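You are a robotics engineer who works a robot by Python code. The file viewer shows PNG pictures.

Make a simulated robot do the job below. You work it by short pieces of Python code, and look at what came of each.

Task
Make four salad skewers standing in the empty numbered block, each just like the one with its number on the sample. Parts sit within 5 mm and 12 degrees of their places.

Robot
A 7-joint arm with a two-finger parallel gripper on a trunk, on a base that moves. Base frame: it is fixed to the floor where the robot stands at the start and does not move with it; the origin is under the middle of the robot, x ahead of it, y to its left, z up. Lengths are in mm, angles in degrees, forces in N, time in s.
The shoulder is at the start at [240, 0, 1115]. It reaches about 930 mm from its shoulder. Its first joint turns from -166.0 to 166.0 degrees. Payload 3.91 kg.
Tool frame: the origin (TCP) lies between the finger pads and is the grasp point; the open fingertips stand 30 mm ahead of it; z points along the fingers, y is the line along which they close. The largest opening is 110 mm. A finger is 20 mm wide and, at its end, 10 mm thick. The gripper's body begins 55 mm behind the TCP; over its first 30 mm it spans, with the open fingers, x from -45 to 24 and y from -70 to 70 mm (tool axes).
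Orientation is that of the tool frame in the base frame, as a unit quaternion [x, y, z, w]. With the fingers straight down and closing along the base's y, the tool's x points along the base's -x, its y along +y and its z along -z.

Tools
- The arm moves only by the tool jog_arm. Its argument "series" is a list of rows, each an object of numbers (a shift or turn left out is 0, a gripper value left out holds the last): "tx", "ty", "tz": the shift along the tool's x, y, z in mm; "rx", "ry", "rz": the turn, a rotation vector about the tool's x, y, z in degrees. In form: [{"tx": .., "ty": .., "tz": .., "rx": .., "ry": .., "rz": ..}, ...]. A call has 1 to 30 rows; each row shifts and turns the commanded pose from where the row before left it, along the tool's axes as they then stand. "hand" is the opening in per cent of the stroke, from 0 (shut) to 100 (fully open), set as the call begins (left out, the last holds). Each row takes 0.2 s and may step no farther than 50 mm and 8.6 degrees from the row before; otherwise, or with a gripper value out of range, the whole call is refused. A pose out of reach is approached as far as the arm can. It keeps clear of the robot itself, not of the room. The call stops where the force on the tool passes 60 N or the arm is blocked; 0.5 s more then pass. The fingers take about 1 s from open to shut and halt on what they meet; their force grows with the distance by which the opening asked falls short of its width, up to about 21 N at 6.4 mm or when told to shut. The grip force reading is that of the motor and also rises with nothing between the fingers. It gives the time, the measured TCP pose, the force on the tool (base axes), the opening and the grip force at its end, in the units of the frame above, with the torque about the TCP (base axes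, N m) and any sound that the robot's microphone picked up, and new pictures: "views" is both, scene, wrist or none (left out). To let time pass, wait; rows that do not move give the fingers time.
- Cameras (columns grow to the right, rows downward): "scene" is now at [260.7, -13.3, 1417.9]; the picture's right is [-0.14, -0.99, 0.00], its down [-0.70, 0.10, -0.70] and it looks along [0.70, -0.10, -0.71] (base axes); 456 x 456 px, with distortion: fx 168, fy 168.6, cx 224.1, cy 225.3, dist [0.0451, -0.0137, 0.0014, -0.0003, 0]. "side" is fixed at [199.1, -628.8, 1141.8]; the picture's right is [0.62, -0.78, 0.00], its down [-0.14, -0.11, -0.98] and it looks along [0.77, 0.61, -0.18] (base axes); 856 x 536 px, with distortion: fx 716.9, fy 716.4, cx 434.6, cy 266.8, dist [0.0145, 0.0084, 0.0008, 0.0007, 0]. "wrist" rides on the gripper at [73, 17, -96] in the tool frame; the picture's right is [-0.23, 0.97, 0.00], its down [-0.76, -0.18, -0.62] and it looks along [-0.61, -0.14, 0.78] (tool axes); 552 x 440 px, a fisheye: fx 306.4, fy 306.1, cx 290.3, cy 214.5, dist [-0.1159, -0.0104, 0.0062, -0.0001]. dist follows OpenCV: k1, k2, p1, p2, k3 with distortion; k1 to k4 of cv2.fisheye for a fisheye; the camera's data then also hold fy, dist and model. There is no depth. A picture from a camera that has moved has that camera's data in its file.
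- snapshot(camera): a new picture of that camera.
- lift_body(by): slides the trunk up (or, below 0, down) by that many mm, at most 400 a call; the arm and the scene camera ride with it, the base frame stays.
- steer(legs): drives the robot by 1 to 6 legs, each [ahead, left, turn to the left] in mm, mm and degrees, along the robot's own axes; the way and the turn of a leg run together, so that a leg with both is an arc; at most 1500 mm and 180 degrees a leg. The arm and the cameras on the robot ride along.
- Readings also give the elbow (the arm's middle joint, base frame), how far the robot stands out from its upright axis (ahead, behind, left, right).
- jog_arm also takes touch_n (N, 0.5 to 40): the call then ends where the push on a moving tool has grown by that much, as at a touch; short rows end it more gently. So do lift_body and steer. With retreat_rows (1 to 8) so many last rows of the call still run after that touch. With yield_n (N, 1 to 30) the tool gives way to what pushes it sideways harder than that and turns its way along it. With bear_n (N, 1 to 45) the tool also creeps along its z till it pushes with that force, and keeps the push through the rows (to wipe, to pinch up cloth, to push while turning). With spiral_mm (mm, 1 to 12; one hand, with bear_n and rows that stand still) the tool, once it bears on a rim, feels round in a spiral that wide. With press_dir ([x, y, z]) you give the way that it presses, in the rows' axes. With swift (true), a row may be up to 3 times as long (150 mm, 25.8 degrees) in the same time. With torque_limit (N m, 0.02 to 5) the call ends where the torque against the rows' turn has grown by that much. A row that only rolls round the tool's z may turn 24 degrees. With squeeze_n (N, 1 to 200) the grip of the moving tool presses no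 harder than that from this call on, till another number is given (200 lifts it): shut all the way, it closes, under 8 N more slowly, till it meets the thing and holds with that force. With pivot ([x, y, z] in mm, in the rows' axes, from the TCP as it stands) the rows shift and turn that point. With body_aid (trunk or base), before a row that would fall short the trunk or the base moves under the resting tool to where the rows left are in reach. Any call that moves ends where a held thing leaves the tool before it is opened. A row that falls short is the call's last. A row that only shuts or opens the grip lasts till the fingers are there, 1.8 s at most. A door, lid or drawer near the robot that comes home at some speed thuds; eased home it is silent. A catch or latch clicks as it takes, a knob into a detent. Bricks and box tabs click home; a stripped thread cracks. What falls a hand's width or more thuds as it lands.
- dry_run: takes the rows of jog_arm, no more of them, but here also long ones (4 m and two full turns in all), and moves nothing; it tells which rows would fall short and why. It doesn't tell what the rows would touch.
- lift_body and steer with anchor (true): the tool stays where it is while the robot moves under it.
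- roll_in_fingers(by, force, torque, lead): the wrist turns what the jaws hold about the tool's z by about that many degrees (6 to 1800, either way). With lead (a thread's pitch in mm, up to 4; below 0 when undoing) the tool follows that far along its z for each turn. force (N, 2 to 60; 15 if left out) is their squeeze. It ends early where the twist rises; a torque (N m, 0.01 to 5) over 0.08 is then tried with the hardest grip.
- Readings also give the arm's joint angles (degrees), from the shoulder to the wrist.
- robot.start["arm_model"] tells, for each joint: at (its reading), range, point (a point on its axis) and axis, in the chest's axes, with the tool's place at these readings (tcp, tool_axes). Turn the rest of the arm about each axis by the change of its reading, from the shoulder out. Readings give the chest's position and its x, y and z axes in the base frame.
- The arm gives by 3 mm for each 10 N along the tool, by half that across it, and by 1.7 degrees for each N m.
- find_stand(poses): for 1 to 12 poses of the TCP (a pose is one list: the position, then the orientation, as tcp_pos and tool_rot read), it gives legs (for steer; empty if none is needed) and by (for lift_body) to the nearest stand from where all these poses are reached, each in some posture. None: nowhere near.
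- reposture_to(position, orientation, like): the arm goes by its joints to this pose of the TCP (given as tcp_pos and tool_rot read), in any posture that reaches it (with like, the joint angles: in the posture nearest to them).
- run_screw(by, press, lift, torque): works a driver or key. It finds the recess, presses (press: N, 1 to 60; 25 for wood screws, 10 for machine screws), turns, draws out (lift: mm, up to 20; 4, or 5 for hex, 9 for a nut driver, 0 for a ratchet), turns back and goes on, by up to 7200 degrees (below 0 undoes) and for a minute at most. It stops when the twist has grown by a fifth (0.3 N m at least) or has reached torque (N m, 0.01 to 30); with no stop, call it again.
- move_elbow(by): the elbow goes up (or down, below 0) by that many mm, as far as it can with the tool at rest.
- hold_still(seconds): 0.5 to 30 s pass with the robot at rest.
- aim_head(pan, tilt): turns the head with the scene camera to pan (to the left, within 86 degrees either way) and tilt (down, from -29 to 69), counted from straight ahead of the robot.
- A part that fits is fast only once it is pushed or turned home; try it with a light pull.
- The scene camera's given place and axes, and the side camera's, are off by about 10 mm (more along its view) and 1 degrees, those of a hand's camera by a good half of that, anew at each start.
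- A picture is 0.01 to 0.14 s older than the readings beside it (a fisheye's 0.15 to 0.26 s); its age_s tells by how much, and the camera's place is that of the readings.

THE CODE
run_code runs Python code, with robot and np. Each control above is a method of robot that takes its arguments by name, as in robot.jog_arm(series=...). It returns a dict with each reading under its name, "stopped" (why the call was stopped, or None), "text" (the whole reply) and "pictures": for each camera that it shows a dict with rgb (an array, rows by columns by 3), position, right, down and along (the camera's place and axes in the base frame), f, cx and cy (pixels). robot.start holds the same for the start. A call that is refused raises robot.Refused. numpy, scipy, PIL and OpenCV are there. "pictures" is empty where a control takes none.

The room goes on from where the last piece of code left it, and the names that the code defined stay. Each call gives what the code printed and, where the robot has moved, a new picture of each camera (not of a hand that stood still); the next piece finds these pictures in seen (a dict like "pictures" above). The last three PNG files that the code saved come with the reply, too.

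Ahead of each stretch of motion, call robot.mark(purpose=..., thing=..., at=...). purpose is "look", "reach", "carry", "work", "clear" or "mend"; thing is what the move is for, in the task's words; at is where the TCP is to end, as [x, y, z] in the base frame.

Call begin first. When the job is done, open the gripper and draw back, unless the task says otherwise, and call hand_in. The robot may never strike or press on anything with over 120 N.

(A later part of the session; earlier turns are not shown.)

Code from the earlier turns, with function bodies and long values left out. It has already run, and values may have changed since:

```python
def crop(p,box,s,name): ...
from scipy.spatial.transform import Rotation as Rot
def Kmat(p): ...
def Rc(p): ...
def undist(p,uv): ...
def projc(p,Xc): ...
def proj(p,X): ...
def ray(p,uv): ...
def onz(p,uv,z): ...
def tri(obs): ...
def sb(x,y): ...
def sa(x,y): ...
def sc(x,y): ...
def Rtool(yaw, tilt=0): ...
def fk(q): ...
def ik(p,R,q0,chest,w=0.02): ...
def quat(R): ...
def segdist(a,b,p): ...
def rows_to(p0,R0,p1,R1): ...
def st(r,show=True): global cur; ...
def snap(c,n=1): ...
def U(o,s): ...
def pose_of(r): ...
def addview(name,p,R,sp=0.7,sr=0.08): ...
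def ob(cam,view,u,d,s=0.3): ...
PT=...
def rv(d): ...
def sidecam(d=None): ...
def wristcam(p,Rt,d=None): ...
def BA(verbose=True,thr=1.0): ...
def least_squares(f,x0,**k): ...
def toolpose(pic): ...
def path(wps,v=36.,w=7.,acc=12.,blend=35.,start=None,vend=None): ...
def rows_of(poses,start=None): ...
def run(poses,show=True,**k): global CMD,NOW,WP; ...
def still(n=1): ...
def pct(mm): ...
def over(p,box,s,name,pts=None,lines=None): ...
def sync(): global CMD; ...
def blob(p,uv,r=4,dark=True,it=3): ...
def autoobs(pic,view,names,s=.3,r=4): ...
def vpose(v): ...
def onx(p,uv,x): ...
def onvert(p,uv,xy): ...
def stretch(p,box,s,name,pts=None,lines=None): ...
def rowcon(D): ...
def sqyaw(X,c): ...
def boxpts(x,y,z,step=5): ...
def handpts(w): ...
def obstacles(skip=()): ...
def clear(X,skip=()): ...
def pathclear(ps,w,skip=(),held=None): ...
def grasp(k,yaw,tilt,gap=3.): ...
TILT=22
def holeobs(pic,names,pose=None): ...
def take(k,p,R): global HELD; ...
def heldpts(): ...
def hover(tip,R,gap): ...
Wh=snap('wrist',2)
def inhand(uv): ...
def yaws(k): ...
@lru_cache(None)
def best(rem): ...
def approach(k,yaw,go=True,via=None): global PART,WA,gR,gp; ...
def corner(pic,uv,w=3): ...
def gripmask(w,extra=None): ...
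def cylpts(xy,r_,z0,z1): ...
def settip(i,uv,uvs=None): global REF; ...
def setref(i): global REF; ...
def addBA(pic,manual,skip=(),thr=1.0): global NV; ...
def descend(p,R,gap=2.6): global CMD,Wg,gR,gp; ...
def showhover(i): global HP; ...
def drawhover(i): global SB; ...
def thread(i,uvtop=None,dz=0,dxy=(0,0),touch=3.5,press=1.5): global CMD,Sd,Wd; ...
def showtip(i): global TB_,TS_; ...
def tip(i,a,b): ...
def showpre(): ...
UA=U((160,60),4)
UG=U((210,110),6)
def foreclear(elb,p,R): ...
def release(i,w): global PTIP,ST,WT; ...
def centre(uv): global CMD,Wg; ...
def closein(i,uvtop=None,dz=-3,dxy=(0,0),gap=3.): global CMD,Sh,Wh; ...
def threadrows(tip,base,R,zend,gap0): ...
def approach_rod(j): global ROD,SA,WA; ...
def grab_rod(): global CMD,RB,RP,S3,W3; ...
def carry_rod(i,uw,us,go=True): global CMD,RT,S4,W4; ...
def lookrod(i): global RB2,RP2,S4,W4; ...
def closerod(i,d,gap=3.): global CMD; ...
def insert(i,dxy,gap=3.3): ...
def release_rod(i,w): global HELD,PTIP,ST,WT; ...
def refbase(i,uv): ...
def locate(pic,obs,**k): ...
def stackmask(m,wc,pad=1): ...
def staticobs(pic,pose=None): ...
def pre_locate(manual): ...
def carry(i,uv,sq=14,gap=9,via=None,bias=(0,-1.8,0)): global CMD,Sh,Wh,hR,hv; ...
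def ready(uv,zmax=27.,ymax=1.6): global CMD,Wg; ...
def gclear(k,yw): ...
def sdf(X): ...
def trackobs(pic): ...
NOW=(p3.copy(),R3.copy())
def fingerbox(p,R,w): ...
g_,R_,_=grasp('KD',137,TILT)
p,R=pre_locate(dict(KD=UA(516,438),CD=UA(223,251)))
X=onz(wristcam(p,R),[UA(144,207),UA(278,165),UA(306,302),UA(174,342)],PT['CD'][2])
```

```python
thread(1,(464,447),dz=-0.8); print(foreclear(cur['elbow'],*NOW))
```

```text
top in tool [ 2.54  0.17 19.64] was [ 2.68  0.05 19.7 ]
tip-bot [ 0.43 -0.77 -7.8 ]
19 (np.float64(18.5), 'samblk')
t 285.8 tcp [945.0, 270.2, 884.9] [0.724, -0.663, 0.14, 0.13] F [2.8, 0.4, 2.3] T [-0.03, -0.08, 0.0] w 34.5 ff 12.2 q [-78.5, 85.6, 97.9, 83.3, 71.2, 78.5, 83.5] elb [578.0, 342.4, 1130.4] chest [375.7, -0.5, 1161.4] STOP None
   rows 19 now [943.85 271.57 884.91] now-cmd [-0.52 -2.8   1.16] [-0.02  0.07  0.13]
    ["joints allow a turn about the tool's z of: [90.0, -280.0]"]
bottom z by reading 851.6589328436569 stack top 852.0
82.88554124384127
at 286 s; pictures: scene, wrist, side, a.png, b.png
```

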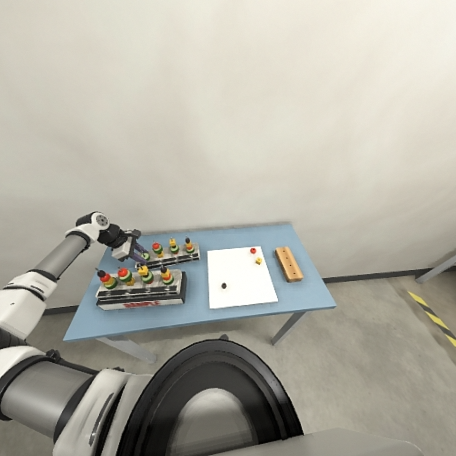

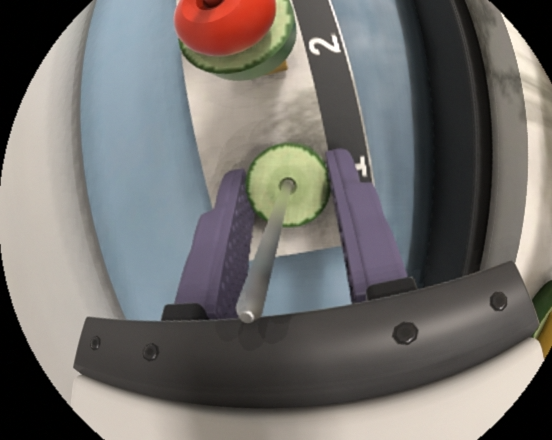

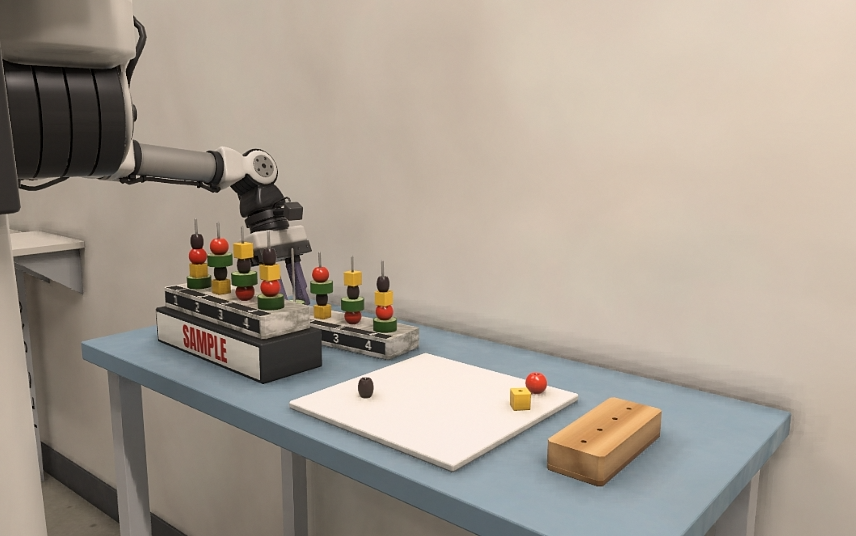

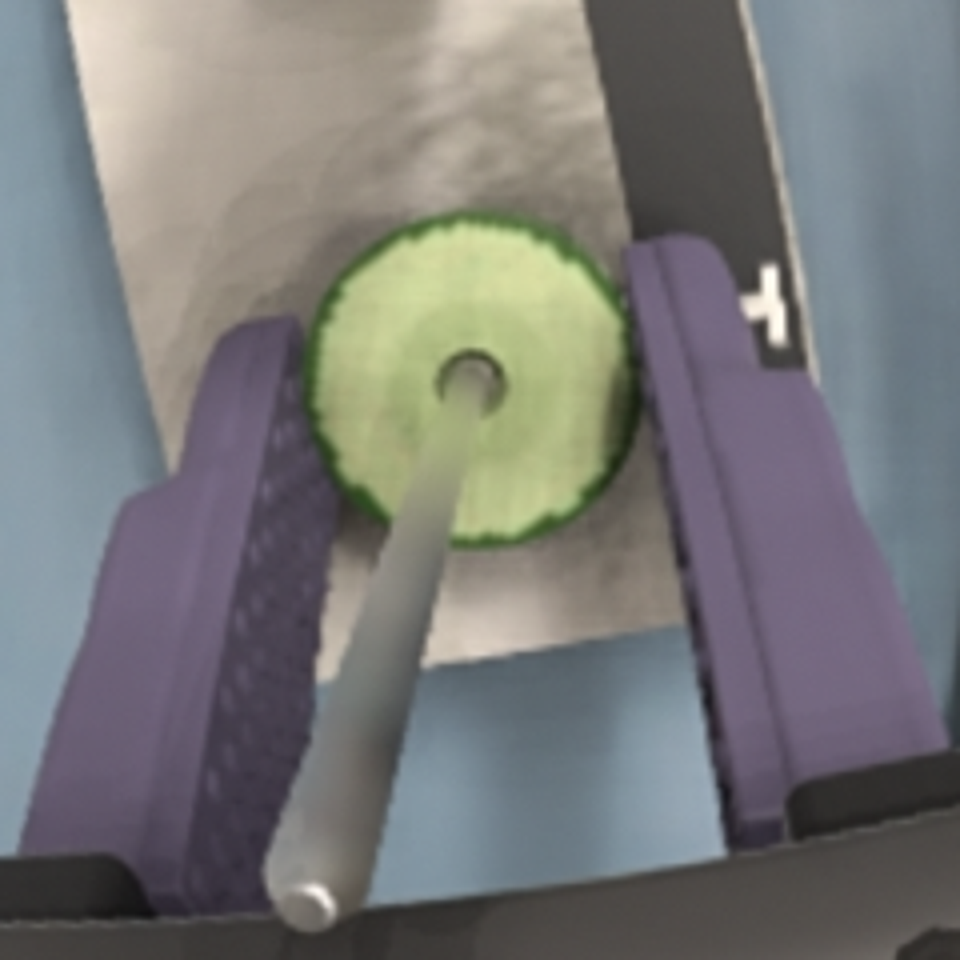

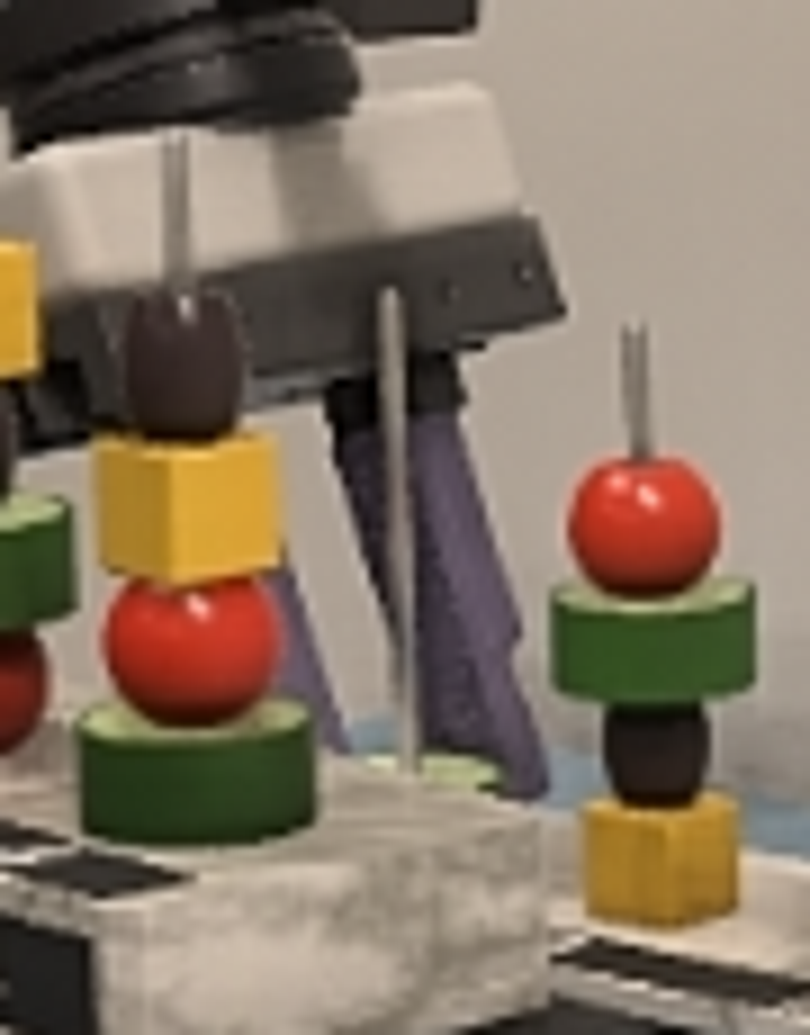

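```python
print(gclear('CD',137.5),gclear('CD',47.5))
release(1,45); approach('CD',137.5); showpre()
```

```text
(np.float64(16.1), 'TD') (np.float64(13.0), 'TD')
t 288.2 tcp [943.0, 271.2, 1000.5] [0.724, -0.662, 0.142, 0.128] F [0.3, -0.3, 0.2] T [0.0, 0.01, 0.01] w 44.4 ff 0.0 q [-79.4, 95.1, 90.7, 84.8, 63.1, 85.9, 80.4] elb [573.5, 345.9, 1187.8] chest [374.9, 0.9, 1157.5] STOP None
   rows 8 now [ 942.76  272.59 1002.83] now-cmd [-1.62 -1.78  1.27] [-0.06 -0.07  0.11]
    ["joints allow a turn about the tool's z of: [90.0, -230.0]"]
locate [ 0.25  1.1   0.2   0.12 -0.03 -0.02] res px [[-0.0, 0.1]]
ref-cmd [-1.37 -0.68  1.47]
16 clear [(17, 'rod1'), (25, 'rod1'), (19, 'rod2'), (17, 'rod2'), (17, 'rod3'), (19, 'rod4'), (17, 'rod4'), (38, 'rod4'), (65, 'rod4'), (64, 'rod4'), (75, 'rod4'), (78, 'CD'), (53, 'CD'), (36, 'CD'), (19, 'CD'), (13, 'CD')] every row is in reach
t 291.9 tcp [869.4, -211.4, 894.5] [0.915, -0.355, 0.179, 0.068] F [-0.2, 0.6, -0.2] T [0.01, -0.01, -0.02] w 29.8 ff 0.1 q [-34.6, 101.1, 108.9, 127.4, 112.6, 55.3, -58.6] elb [784.4, 175.3, 1218.3] chest [375.7, -1.2, 1161.8] STOP None
   rows 16 now [ 870.09 -209.23  894.67] now-cmd [ 0.31 -3.49 -0.01] [0.22 0.01 0.16]
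    ["joints allow a turn about the tool's z of: [240.0, -160.0]"]
at 292 s; pictures: scene, wrist, side, b.png, c.png, a.png
```

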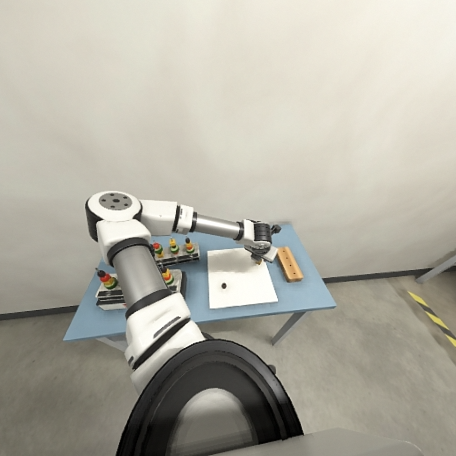

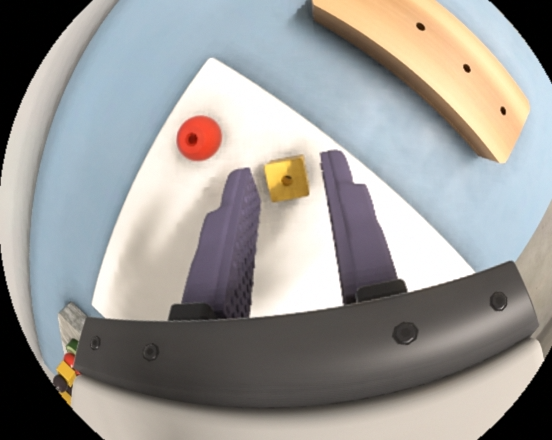

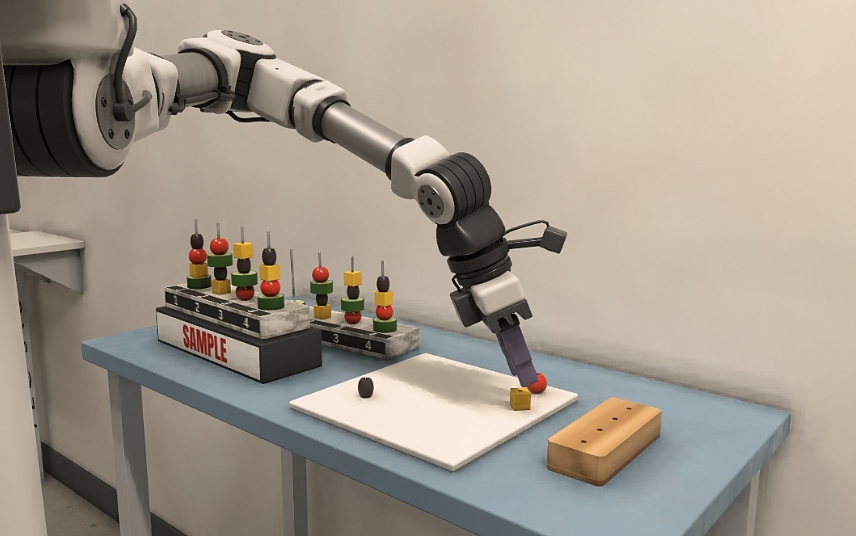

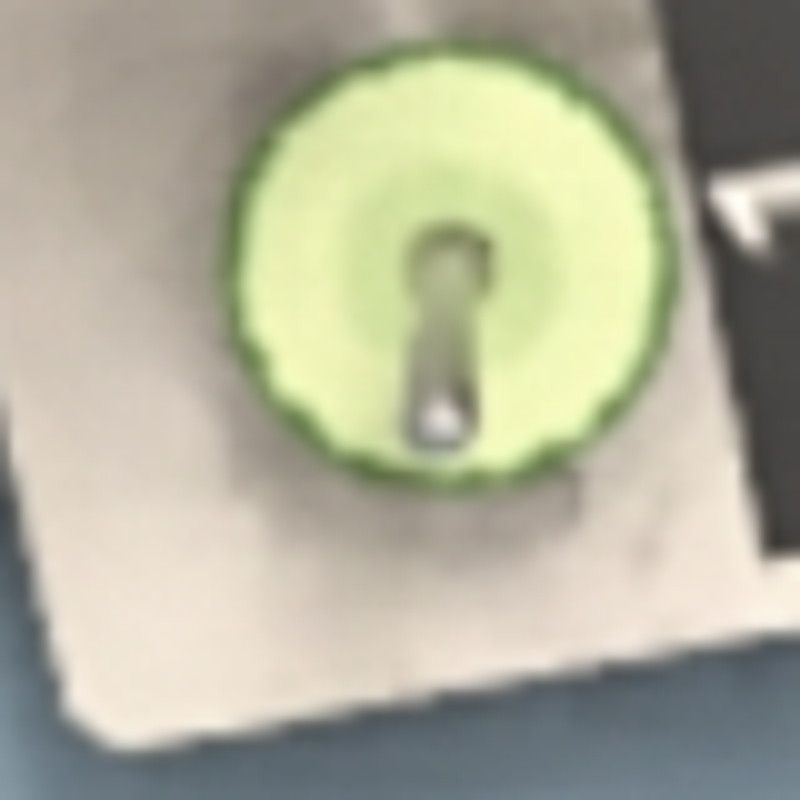

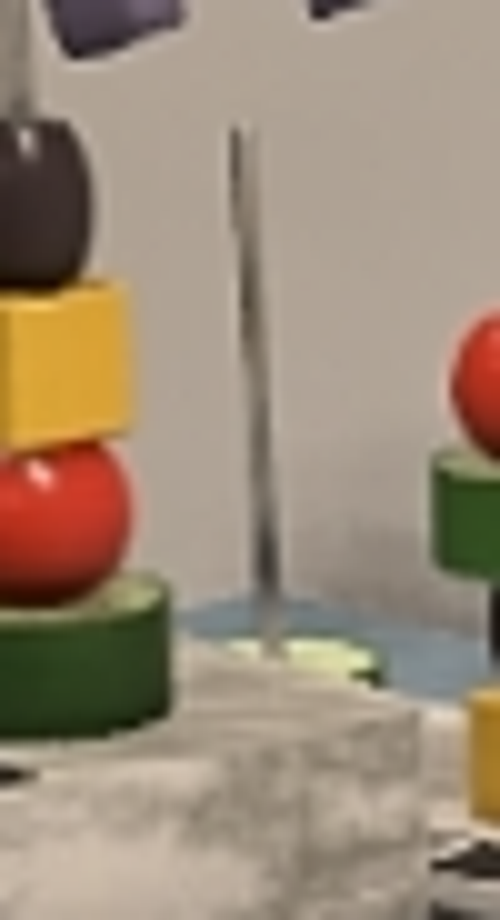

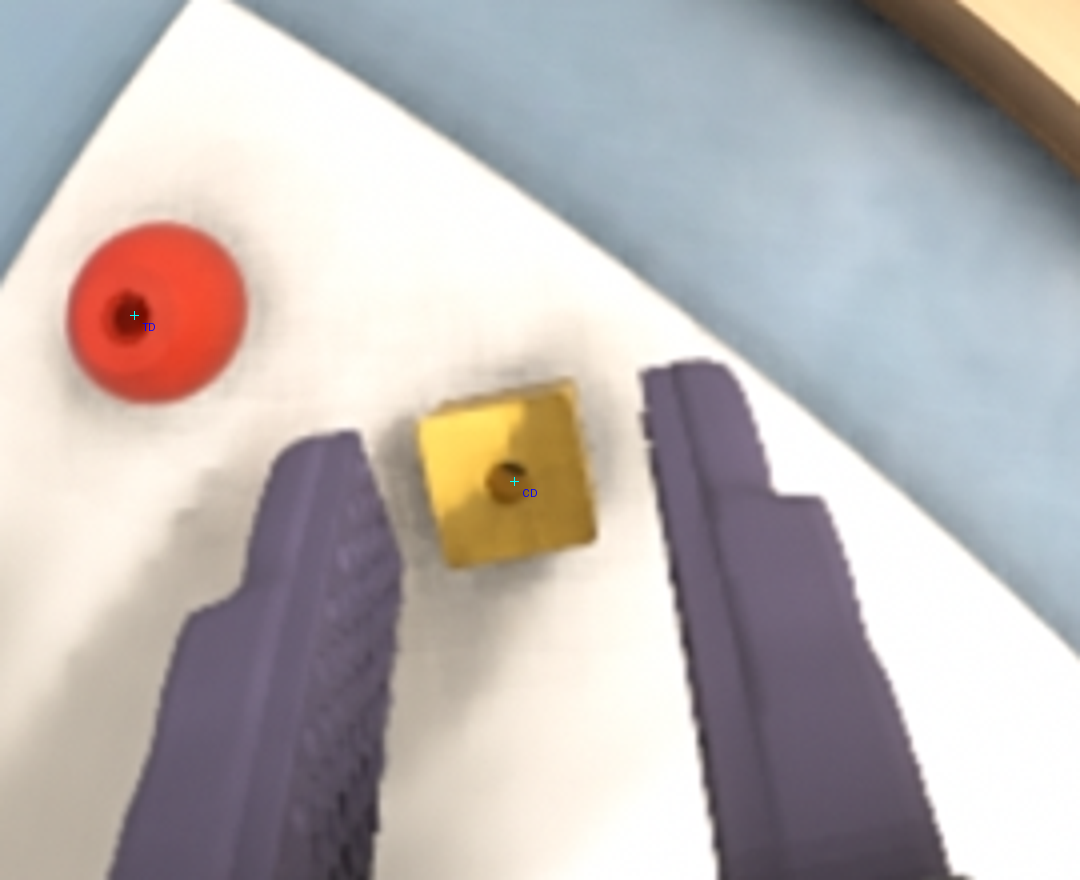

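```python
tip(1,(439,420),(242,127))
p,R=pre_locate(dict(CD=UA(508,483),TD=UA(128,316)))
print(p,NOW[0])
p[2]=min(p[2],(p[2]+NOW[0][2])/2)
descend(p,R,3.0)
```

```text
tip [940.85 262.36 957.5 ] lean [ -4.6   -1.54 106.11] side res px [ 0.08 -0.53]
locate [-0.6  -0.59 -0.38 -0.02  0.    0.09] res px [[0.0, -0.1], [-0.0, 0.1]]
off [-0.29 -4.08 -0.39]
[ 869.49 -209.82  894.3 ] [ 870.09 -209.23  894.67]
clear (np.float64(0.8), 'CD')
t 293.2 tcp [871.7, -206.7, 864.9] [0.914, -0.357, 0.178, 0.073] F [-0.2, -0.6, 0.3] T [-0.02, 0.03, -0.01] w 29.8 ff 0.1 q [-34.8, 98.0, 112.4, 126.4, 117.3, 53.6, -58.6] elb [787.4, 178.2, 1196.7] chest [375.8, -1.2, 1161.8] STOP None
   rows 5 now [ 870.7  -206.01  864.31] now-cmd [ 0.92 -0.27 -0.38] [-0.32  0.25 -0.35]
    ["joints allow a turn about the tool's z of: [250.0, -170.0]"]
at 293 s; pictures: scene, wrist, side, a.png
```

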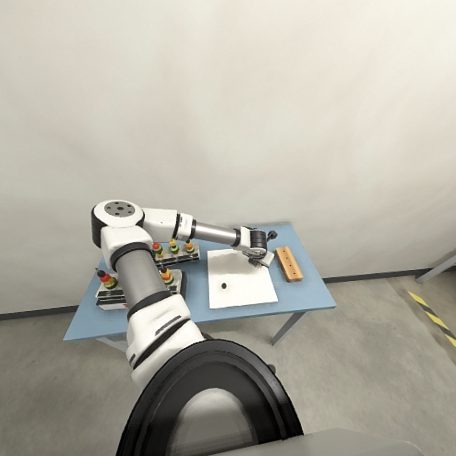

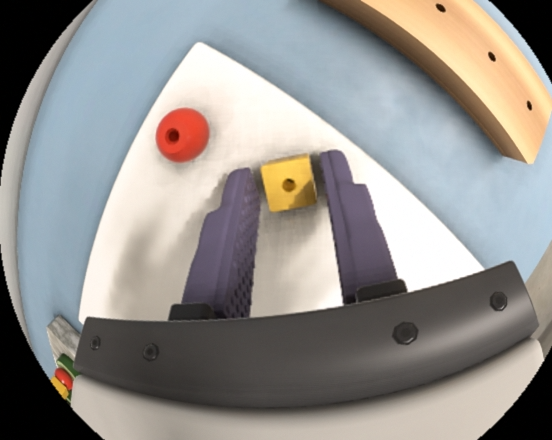

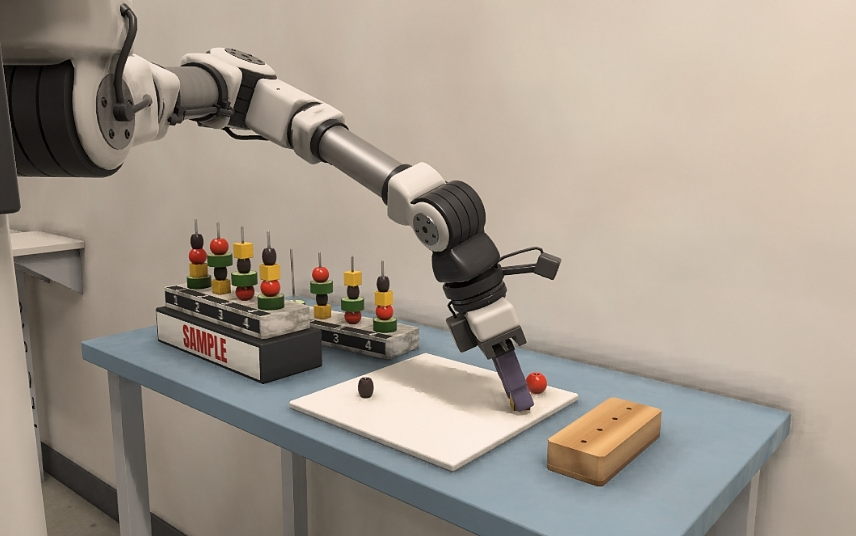

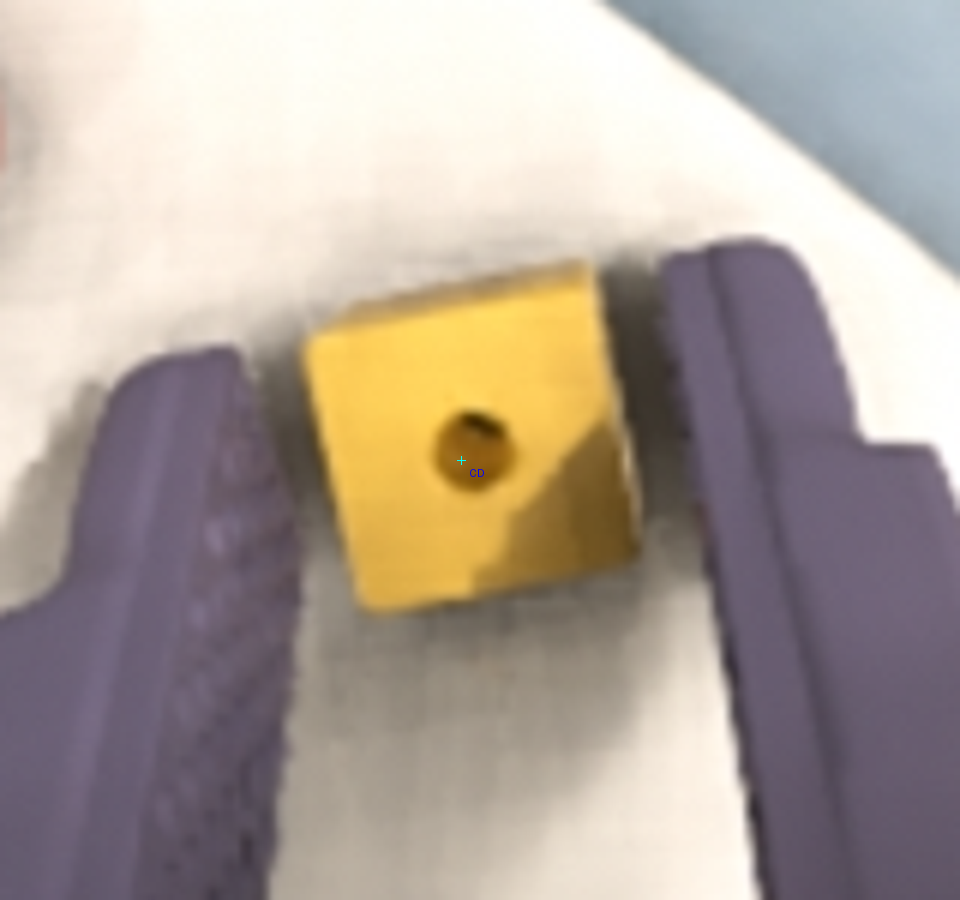

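```python
carry(1,UG(474,451),bias=(-0.5,-1.4,0))
```

```text
locate [-0.5   1.32  0.91  0.01 -0.03  0.08] res px [[-0.2, 0.2], [0.0, -0.0]]
grasp off [0.42 1.06 0.54]
top in tool [ 3.91  0.91 17.88] axis [ 0.38  0.01 -0.93]
18 clear [(19, 'TD'), (19, 'TD'), (24, 'TD'), (28, 'TD'), (41, 'TD'), (60, 'TD'), (83, 'rod4'), (67, 'rod4'), (66, 'rod4'), (50, 'rod4'), (24, 'rod4'), (22, 'rod4'), (22, 'rod3'), (22, 'rod3'), (22, 'rod2'), (22, 'rod1'), (16, 'rod1'), (9, 'rod1')] every row is in reach
t 298.1 tcp [938.9, 270.2, 1001.6] [0.724, -0.663, 0.142, 0.128] F [0.5, -0.1, -0.6] T [0.05, -0.01, 0.02] w 19.6 ff 12.2 q [-80.2, 95.5, 91.4, 86.1, 62.8, 84.9, 80.5] elb [569.1, 349.1, 1194.6] chest [375.8, -1.2, 1161.8] STOP None
   rows 19 now [ 938.34  271.04 1000.98] now-cmd [-1.04 -0.18 -1.14] [ 0.12 -0.24  0.03]
    ["joints allow a turn about the tool's z of: [90.0, -180.0]"]
no marks
tracked 183 of 231 med 0.35 tip-bot by holes [ 1.39  1.5  -8.35] by tracking [  1.66  -0.21 -13.68] rot [ 0.09 -0.13  0.02]
at 298 s; pictures: scene, wrist, side, a.png, b.png
```

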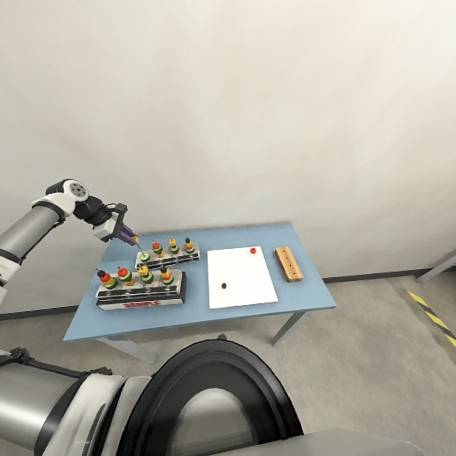

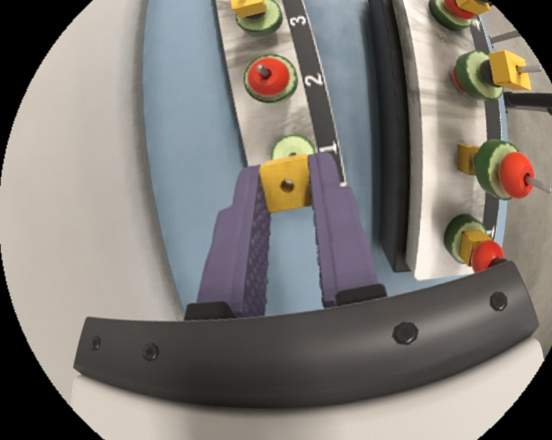

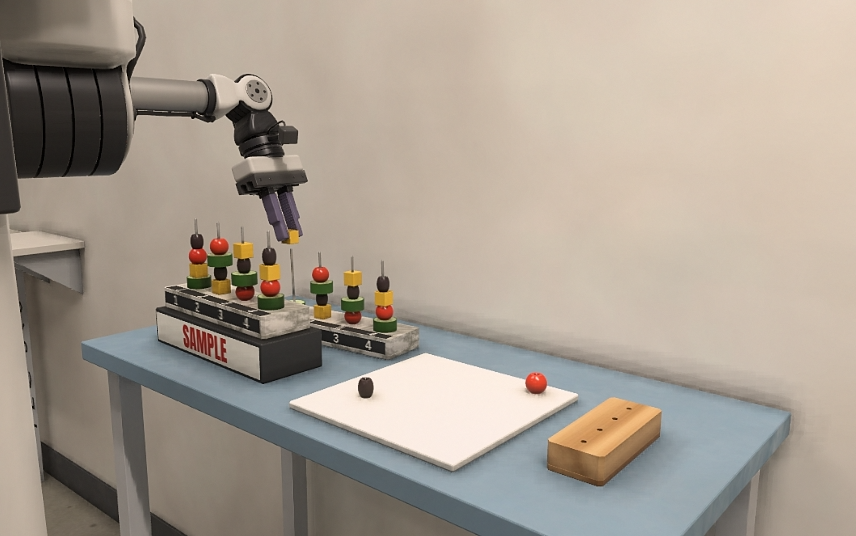

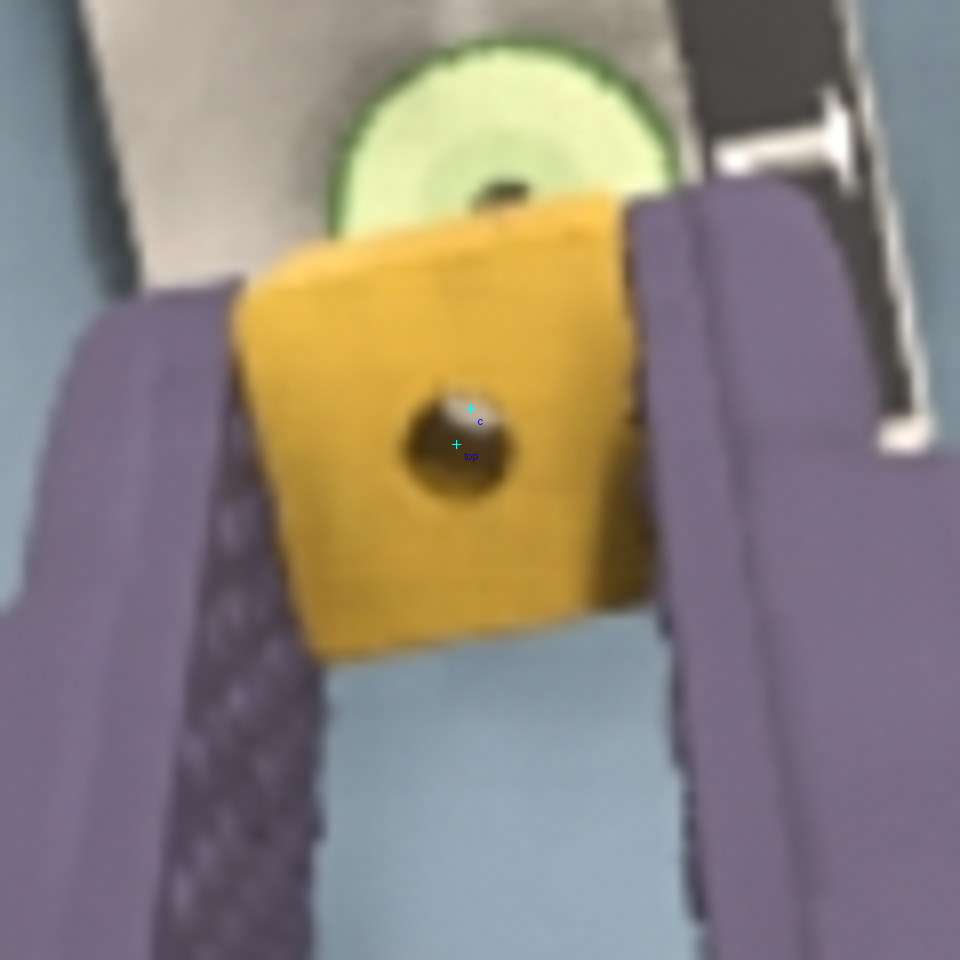

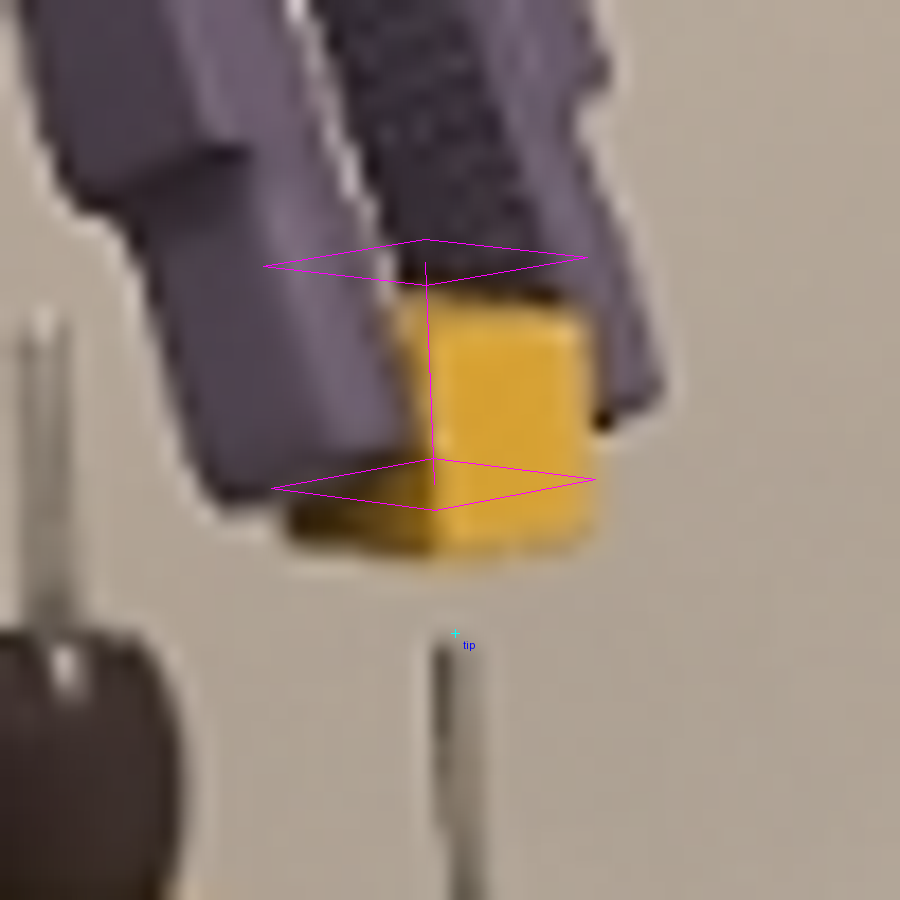

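```python
from scipy.optimize import least_squares
def refit(i,dz,near=None):
    o=trackobs(Wh); p0,R0=HP; Rr=toolpose(Wh)[1]
    X=np.array([x[0] for x in o]); uv=np.array([x[1] for x in o])
    wgt=np.ones(len(X)) if near is None else np.exp(-(np.linalg.norm(X[:,:2]-PT['h%d'%i][:2],axis=1)/near)**2)+.03
    def f(v):
        p=p0+[v[0],v[1],dz]; R=Rot.from_rotvec(v[2:],degrees=True).as_matrix()@Rr
        return np.r_[((proj(wristcam(p,R),X)-uv)*wgt[:,None]).ravel()/.35,v[2:]/.15]
    s=least_squares(f,np.zeros(5),loss='soft_l1'); v=s.x
    p=p0+[v[0],v[1],dz]; R=Rot.from_rotvec(v[2:],degrees=True).as_matrix()@Rr
    b=HELD['top']-HELD['ax']*HELD['h']; print('tip-bot',PT['p%d'%i]-p-R@b,v,np.median(np.abs(f(v)))*.35)
    return p,R
refit(1,0); refit(1,-4.7); refit(1,-4.7,70); refit(1,0,70)
```

```text
tip-bot [  1.59  -0.21 -13.68] [ 0.1  -0.   -0.04  0.15 -0.  ] 0.21015181661425686
tip-bot [ 0.31 -0.74 -9.07] [ 2.27  0.91 -0.66  1.61  0.05] 0.786005315647401
tip-bot [ 0.68  0.34 -8.95] [ 1.25 -0.61  0.05  0.52 -0.09] 0.10177524893149978
tip-bot [  1.64  -0.27 -13.68] [ 0.01  0.08 -0.07  0.12  0.06] 0.01743642109617066
at 298 s; pictures: none, as the robot has not moved
```

```python
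thread(1,(459,445),dz=-4.7,dxy=(.35,.85))
```

```text
top in tool [ 3.85  0.2  17.85] was [ 3.91  0.07 17.88]
tip-bot [ 1.46 -1.12 -8.47]
18 (np.float64(31.5), 'samblk')
t 303.5 tcp [944.9, 272.5, 902.9] [0.724, -0.663, 0.142, 0.128] F [0.6, 0.6, -0.5] T [-0.01, -0.02, 0.01] w 19.6 ff 12.1 q [-78.6, 88.6, 98.5, 84.0, 68.4, 77.9, 83.6] elb [580.9, 345.1, 1150.0] chest [375.5, 0.6, 1161.7] STOP None
   rows 18 now [944.78 271.68 902.96] now-cmd [ 1.07 -2.9   1.35] [ 0.09 -0.28  0.09]
    ["joints allow a turn about the tool's z of: [90.0, -280.0]"]
bottom z by reading 867.8404394552832 stack top 868.0
at 304 s; pictures: scene, wrist, side, a.png, b.png
```

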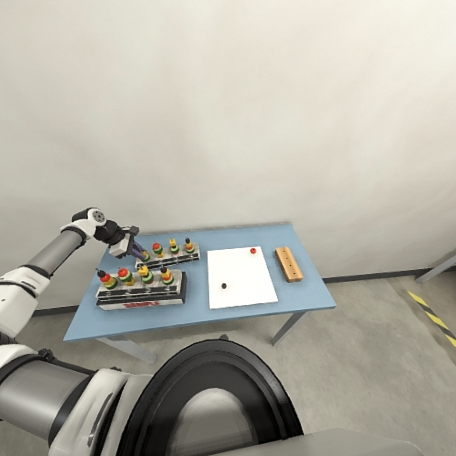

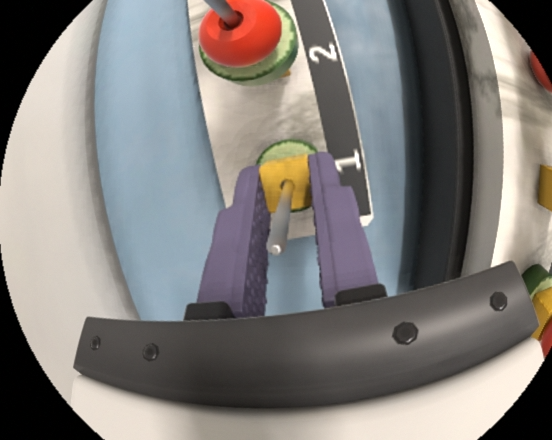

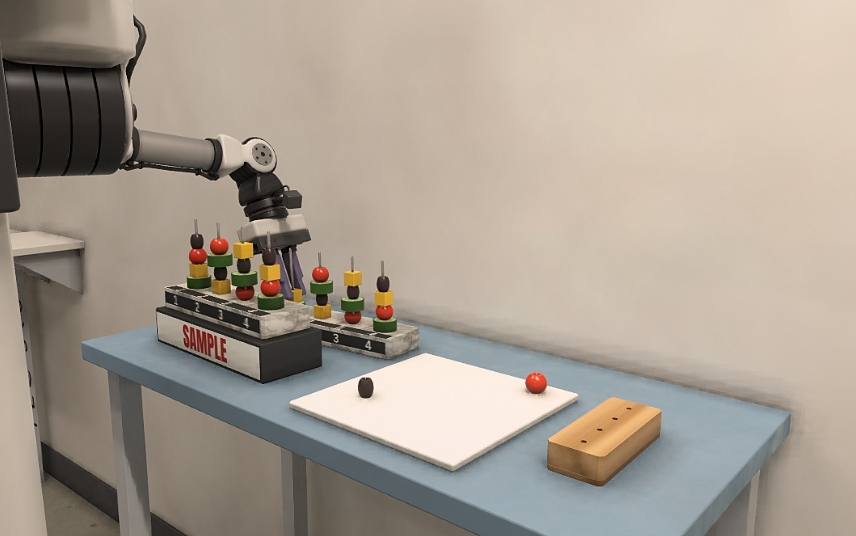

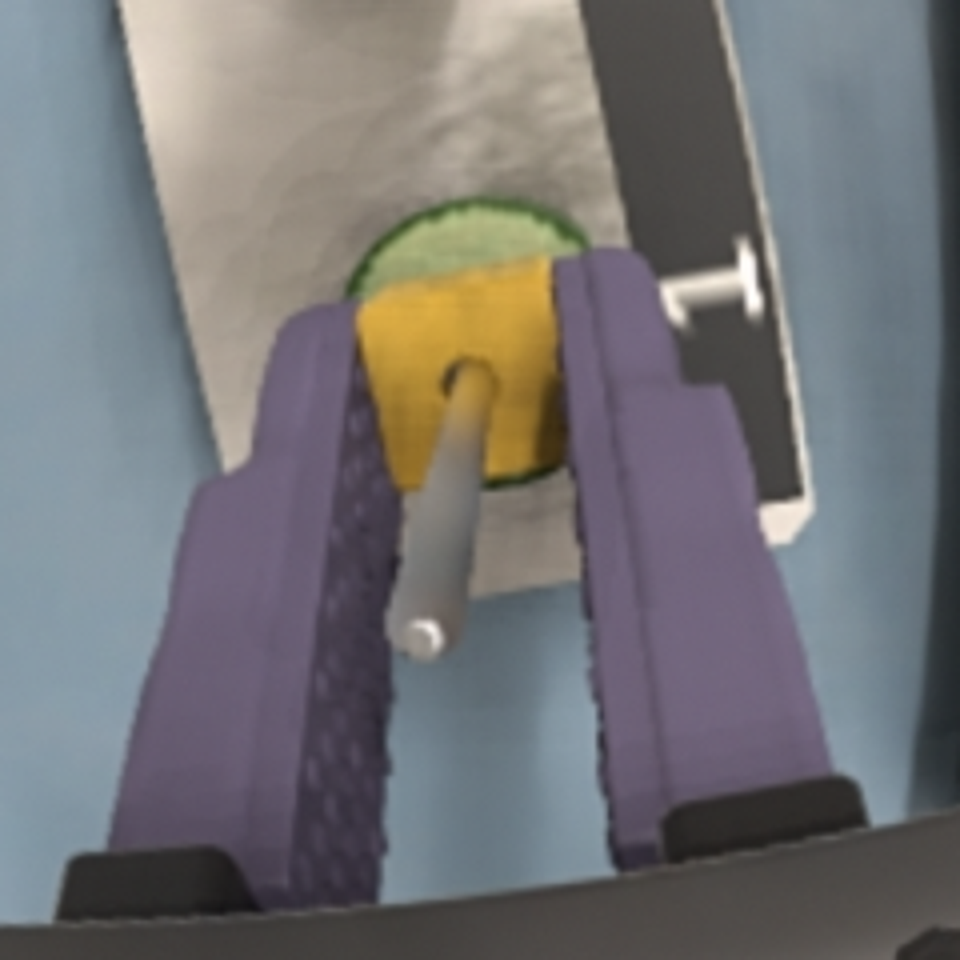

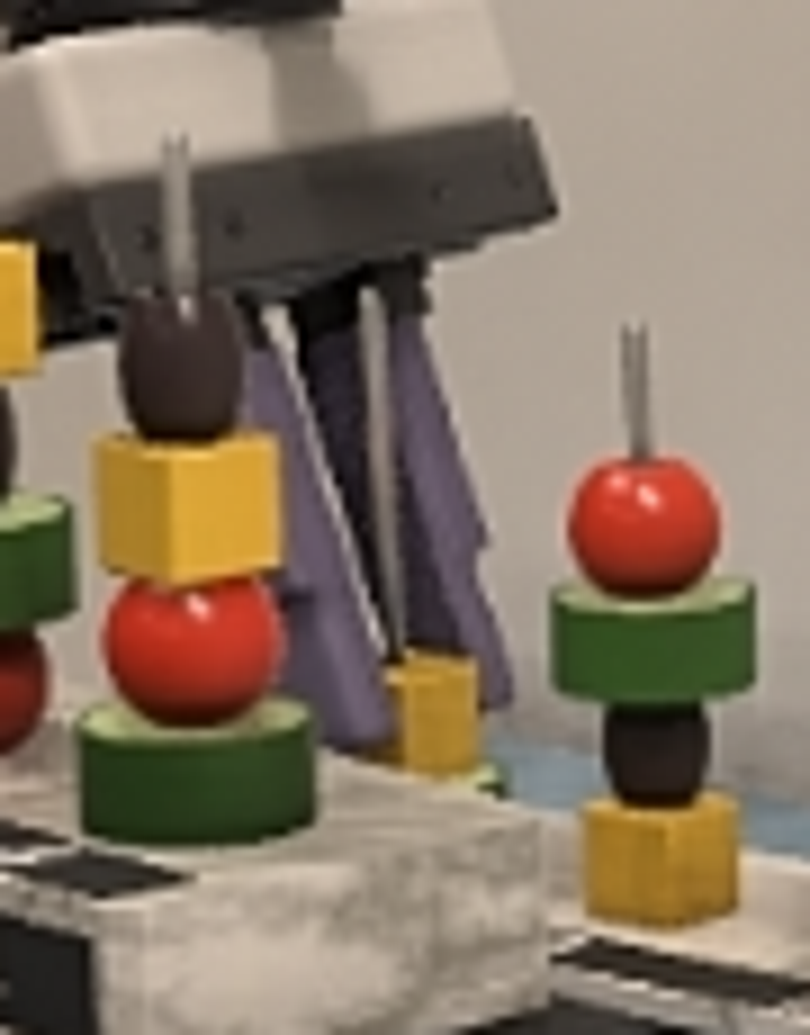

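```python
release(1,29); approach('TD',95); showpre()
```

```text
t 305.5 tcp [944.0, 272.5, 1004.4] [0.724, -0.663, 0.141, 0.127] F [0.3, -0.4, -0.2] T [0.0, 0.03, -0.01] w 29.1 ff 0.1 q [-79.4, 95.8, 91.7, 84.8, 62.4, 85.0, 81.0] elb [575.7, 346.5, 1195.9] chest [375.5, 0.6, 1161.7] STOP None
   rows 7 now [ 943.36  274.44 1003.44] now-cmd [-0.35 -0.13  1.88] [ 0.12 -0.1   0.03]
    ["joints allow a turn about the tool's z of: [90.0, -210.0]"]
no marks
ref-cmd [-0.35 -0.13  1.88]
16 clear [(19, 'rod1'), (25, 'rod1'), (22, 'rod2'), (19, 'rod2'), (19, 'rod3'), (23, 'rod3'), (19, 'rod4'), (33, 'rod4'), (62, 'rod4'), (69, 'rod4'), (86, 'rod4'), (82, 'TD'), (56, 'TD'), (35, 'TD'), (18, 'TD'), (13, 'TD')] every row is in reach
t 309.2 tcp [931.9, -194.2, 895.3] [0.724, -0.663, 0.141, 0.127] F [-0.1, -0.4, 0.0] T [0.0, 0.03, 0.01] w 36.2 ff 0.0 q [-38.3, 95.5, 105.2, 110.1, 83.7, 52.6, 16.9] elb [778.1, 195.0, 1187.9] chest [375.1, 0.9, 1161.0] STOP None
   rows 16 now [ 932.16 -192.69  895.7 ] now-cmd [1.98 0.08 0.87] [ 0.16 -0.25  0.02]
    ["joints allow a turn about the tool's z of: [150.0, -210.0]"]
at 309 s; pictures: scene, wrist, side, b.png, c.png, a.png
```

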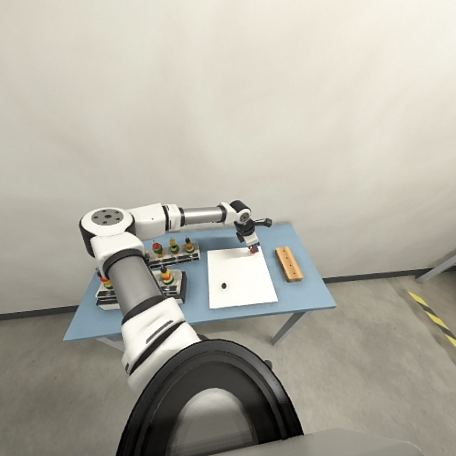

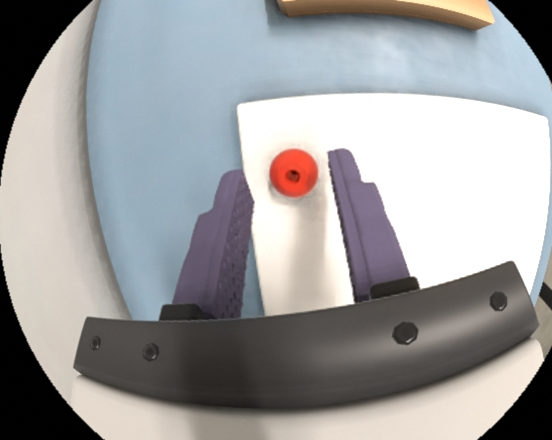

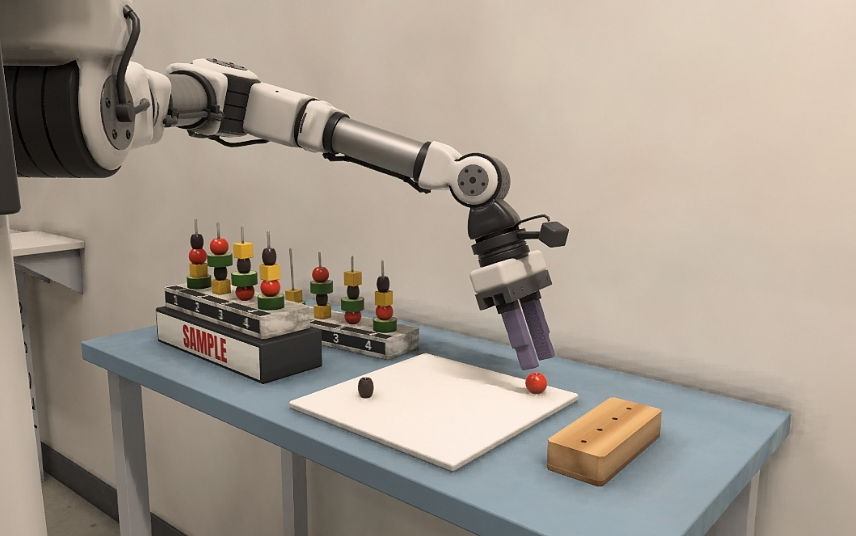

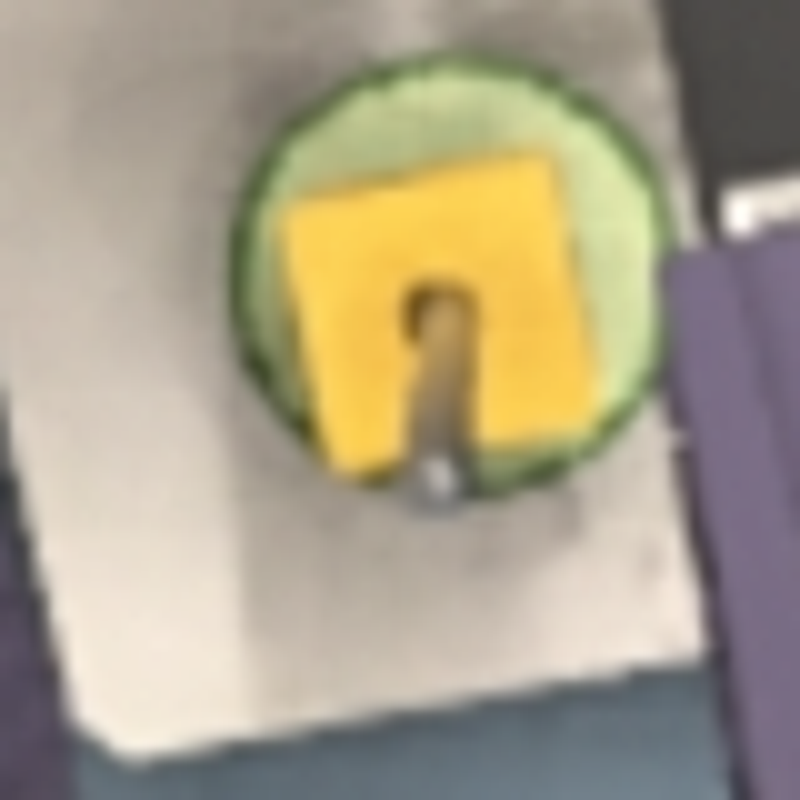

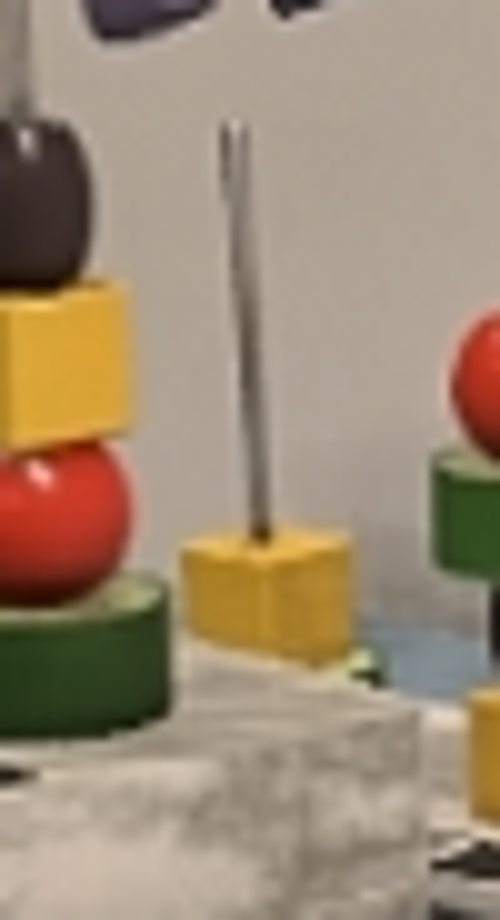

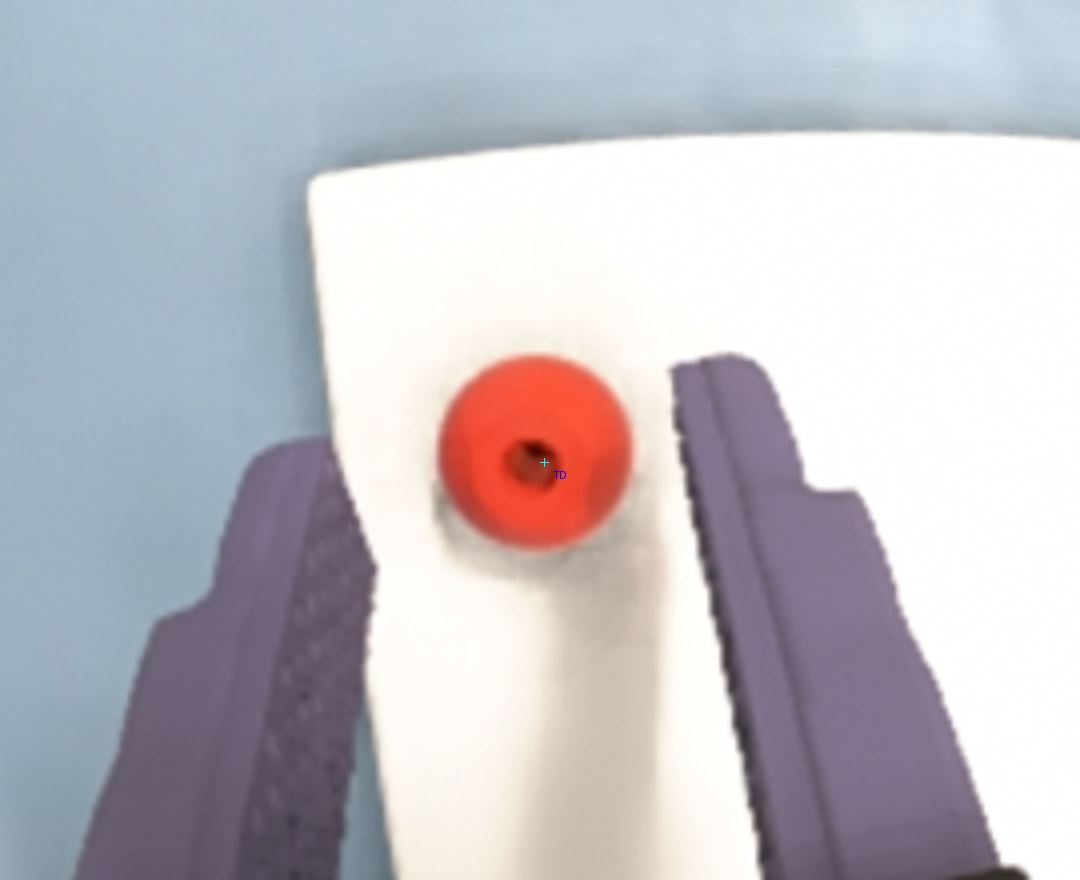

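```python
tip(1,(436,484),(233,124))
p,R=pre_locate(dict(TD=UA(531,466)))
print(p,NOW[0])
p[2]=min(p[2],(p[2]+NOW[0][2])/2)
descend(p,R,3.8)
```

```text
tip [941.64 265.47 957.5 ] lean [ -3.81   1.57 106.11] side res px [ 0.09 -0.5 ]
locate [-1.73 -0.19 -0.16 -0.    0.03 -0.01] res px [[0.0, -0.0]]
off [ 0.25 -0.11  0.7 ]
[ 930.43 -192.88  895.53] [ 932.16 -192.69  895.7 ]
clear (np.float64(5.0), 'TD')
t 310.4 tcp [930.4, -194.4, 865.9] [0.724, -0.663, 0.142, 0.128] F [-0.5, 0.1, -0.7] T [0.0, -0.03, 0.01] w 36.2 ff 0.0 q [-37.5, 93.2, 108.1, 109.0, 86.5, 50.5, 16.8] elb [783.1, 191.6, 1170.0] chest [375.1, 1.0, 1161.0] STOP None
   rows 5 now [ 930.27 -193.37  865.32] now-cmd [ 0.12 -0.92 -0.31] [ 0.07 -0.15  0.01]
    ["joints allow a turn about the tool's z of: [150.0, -190.0]"]
at 310 s; pictures: scene, wrist, side, a.png
```

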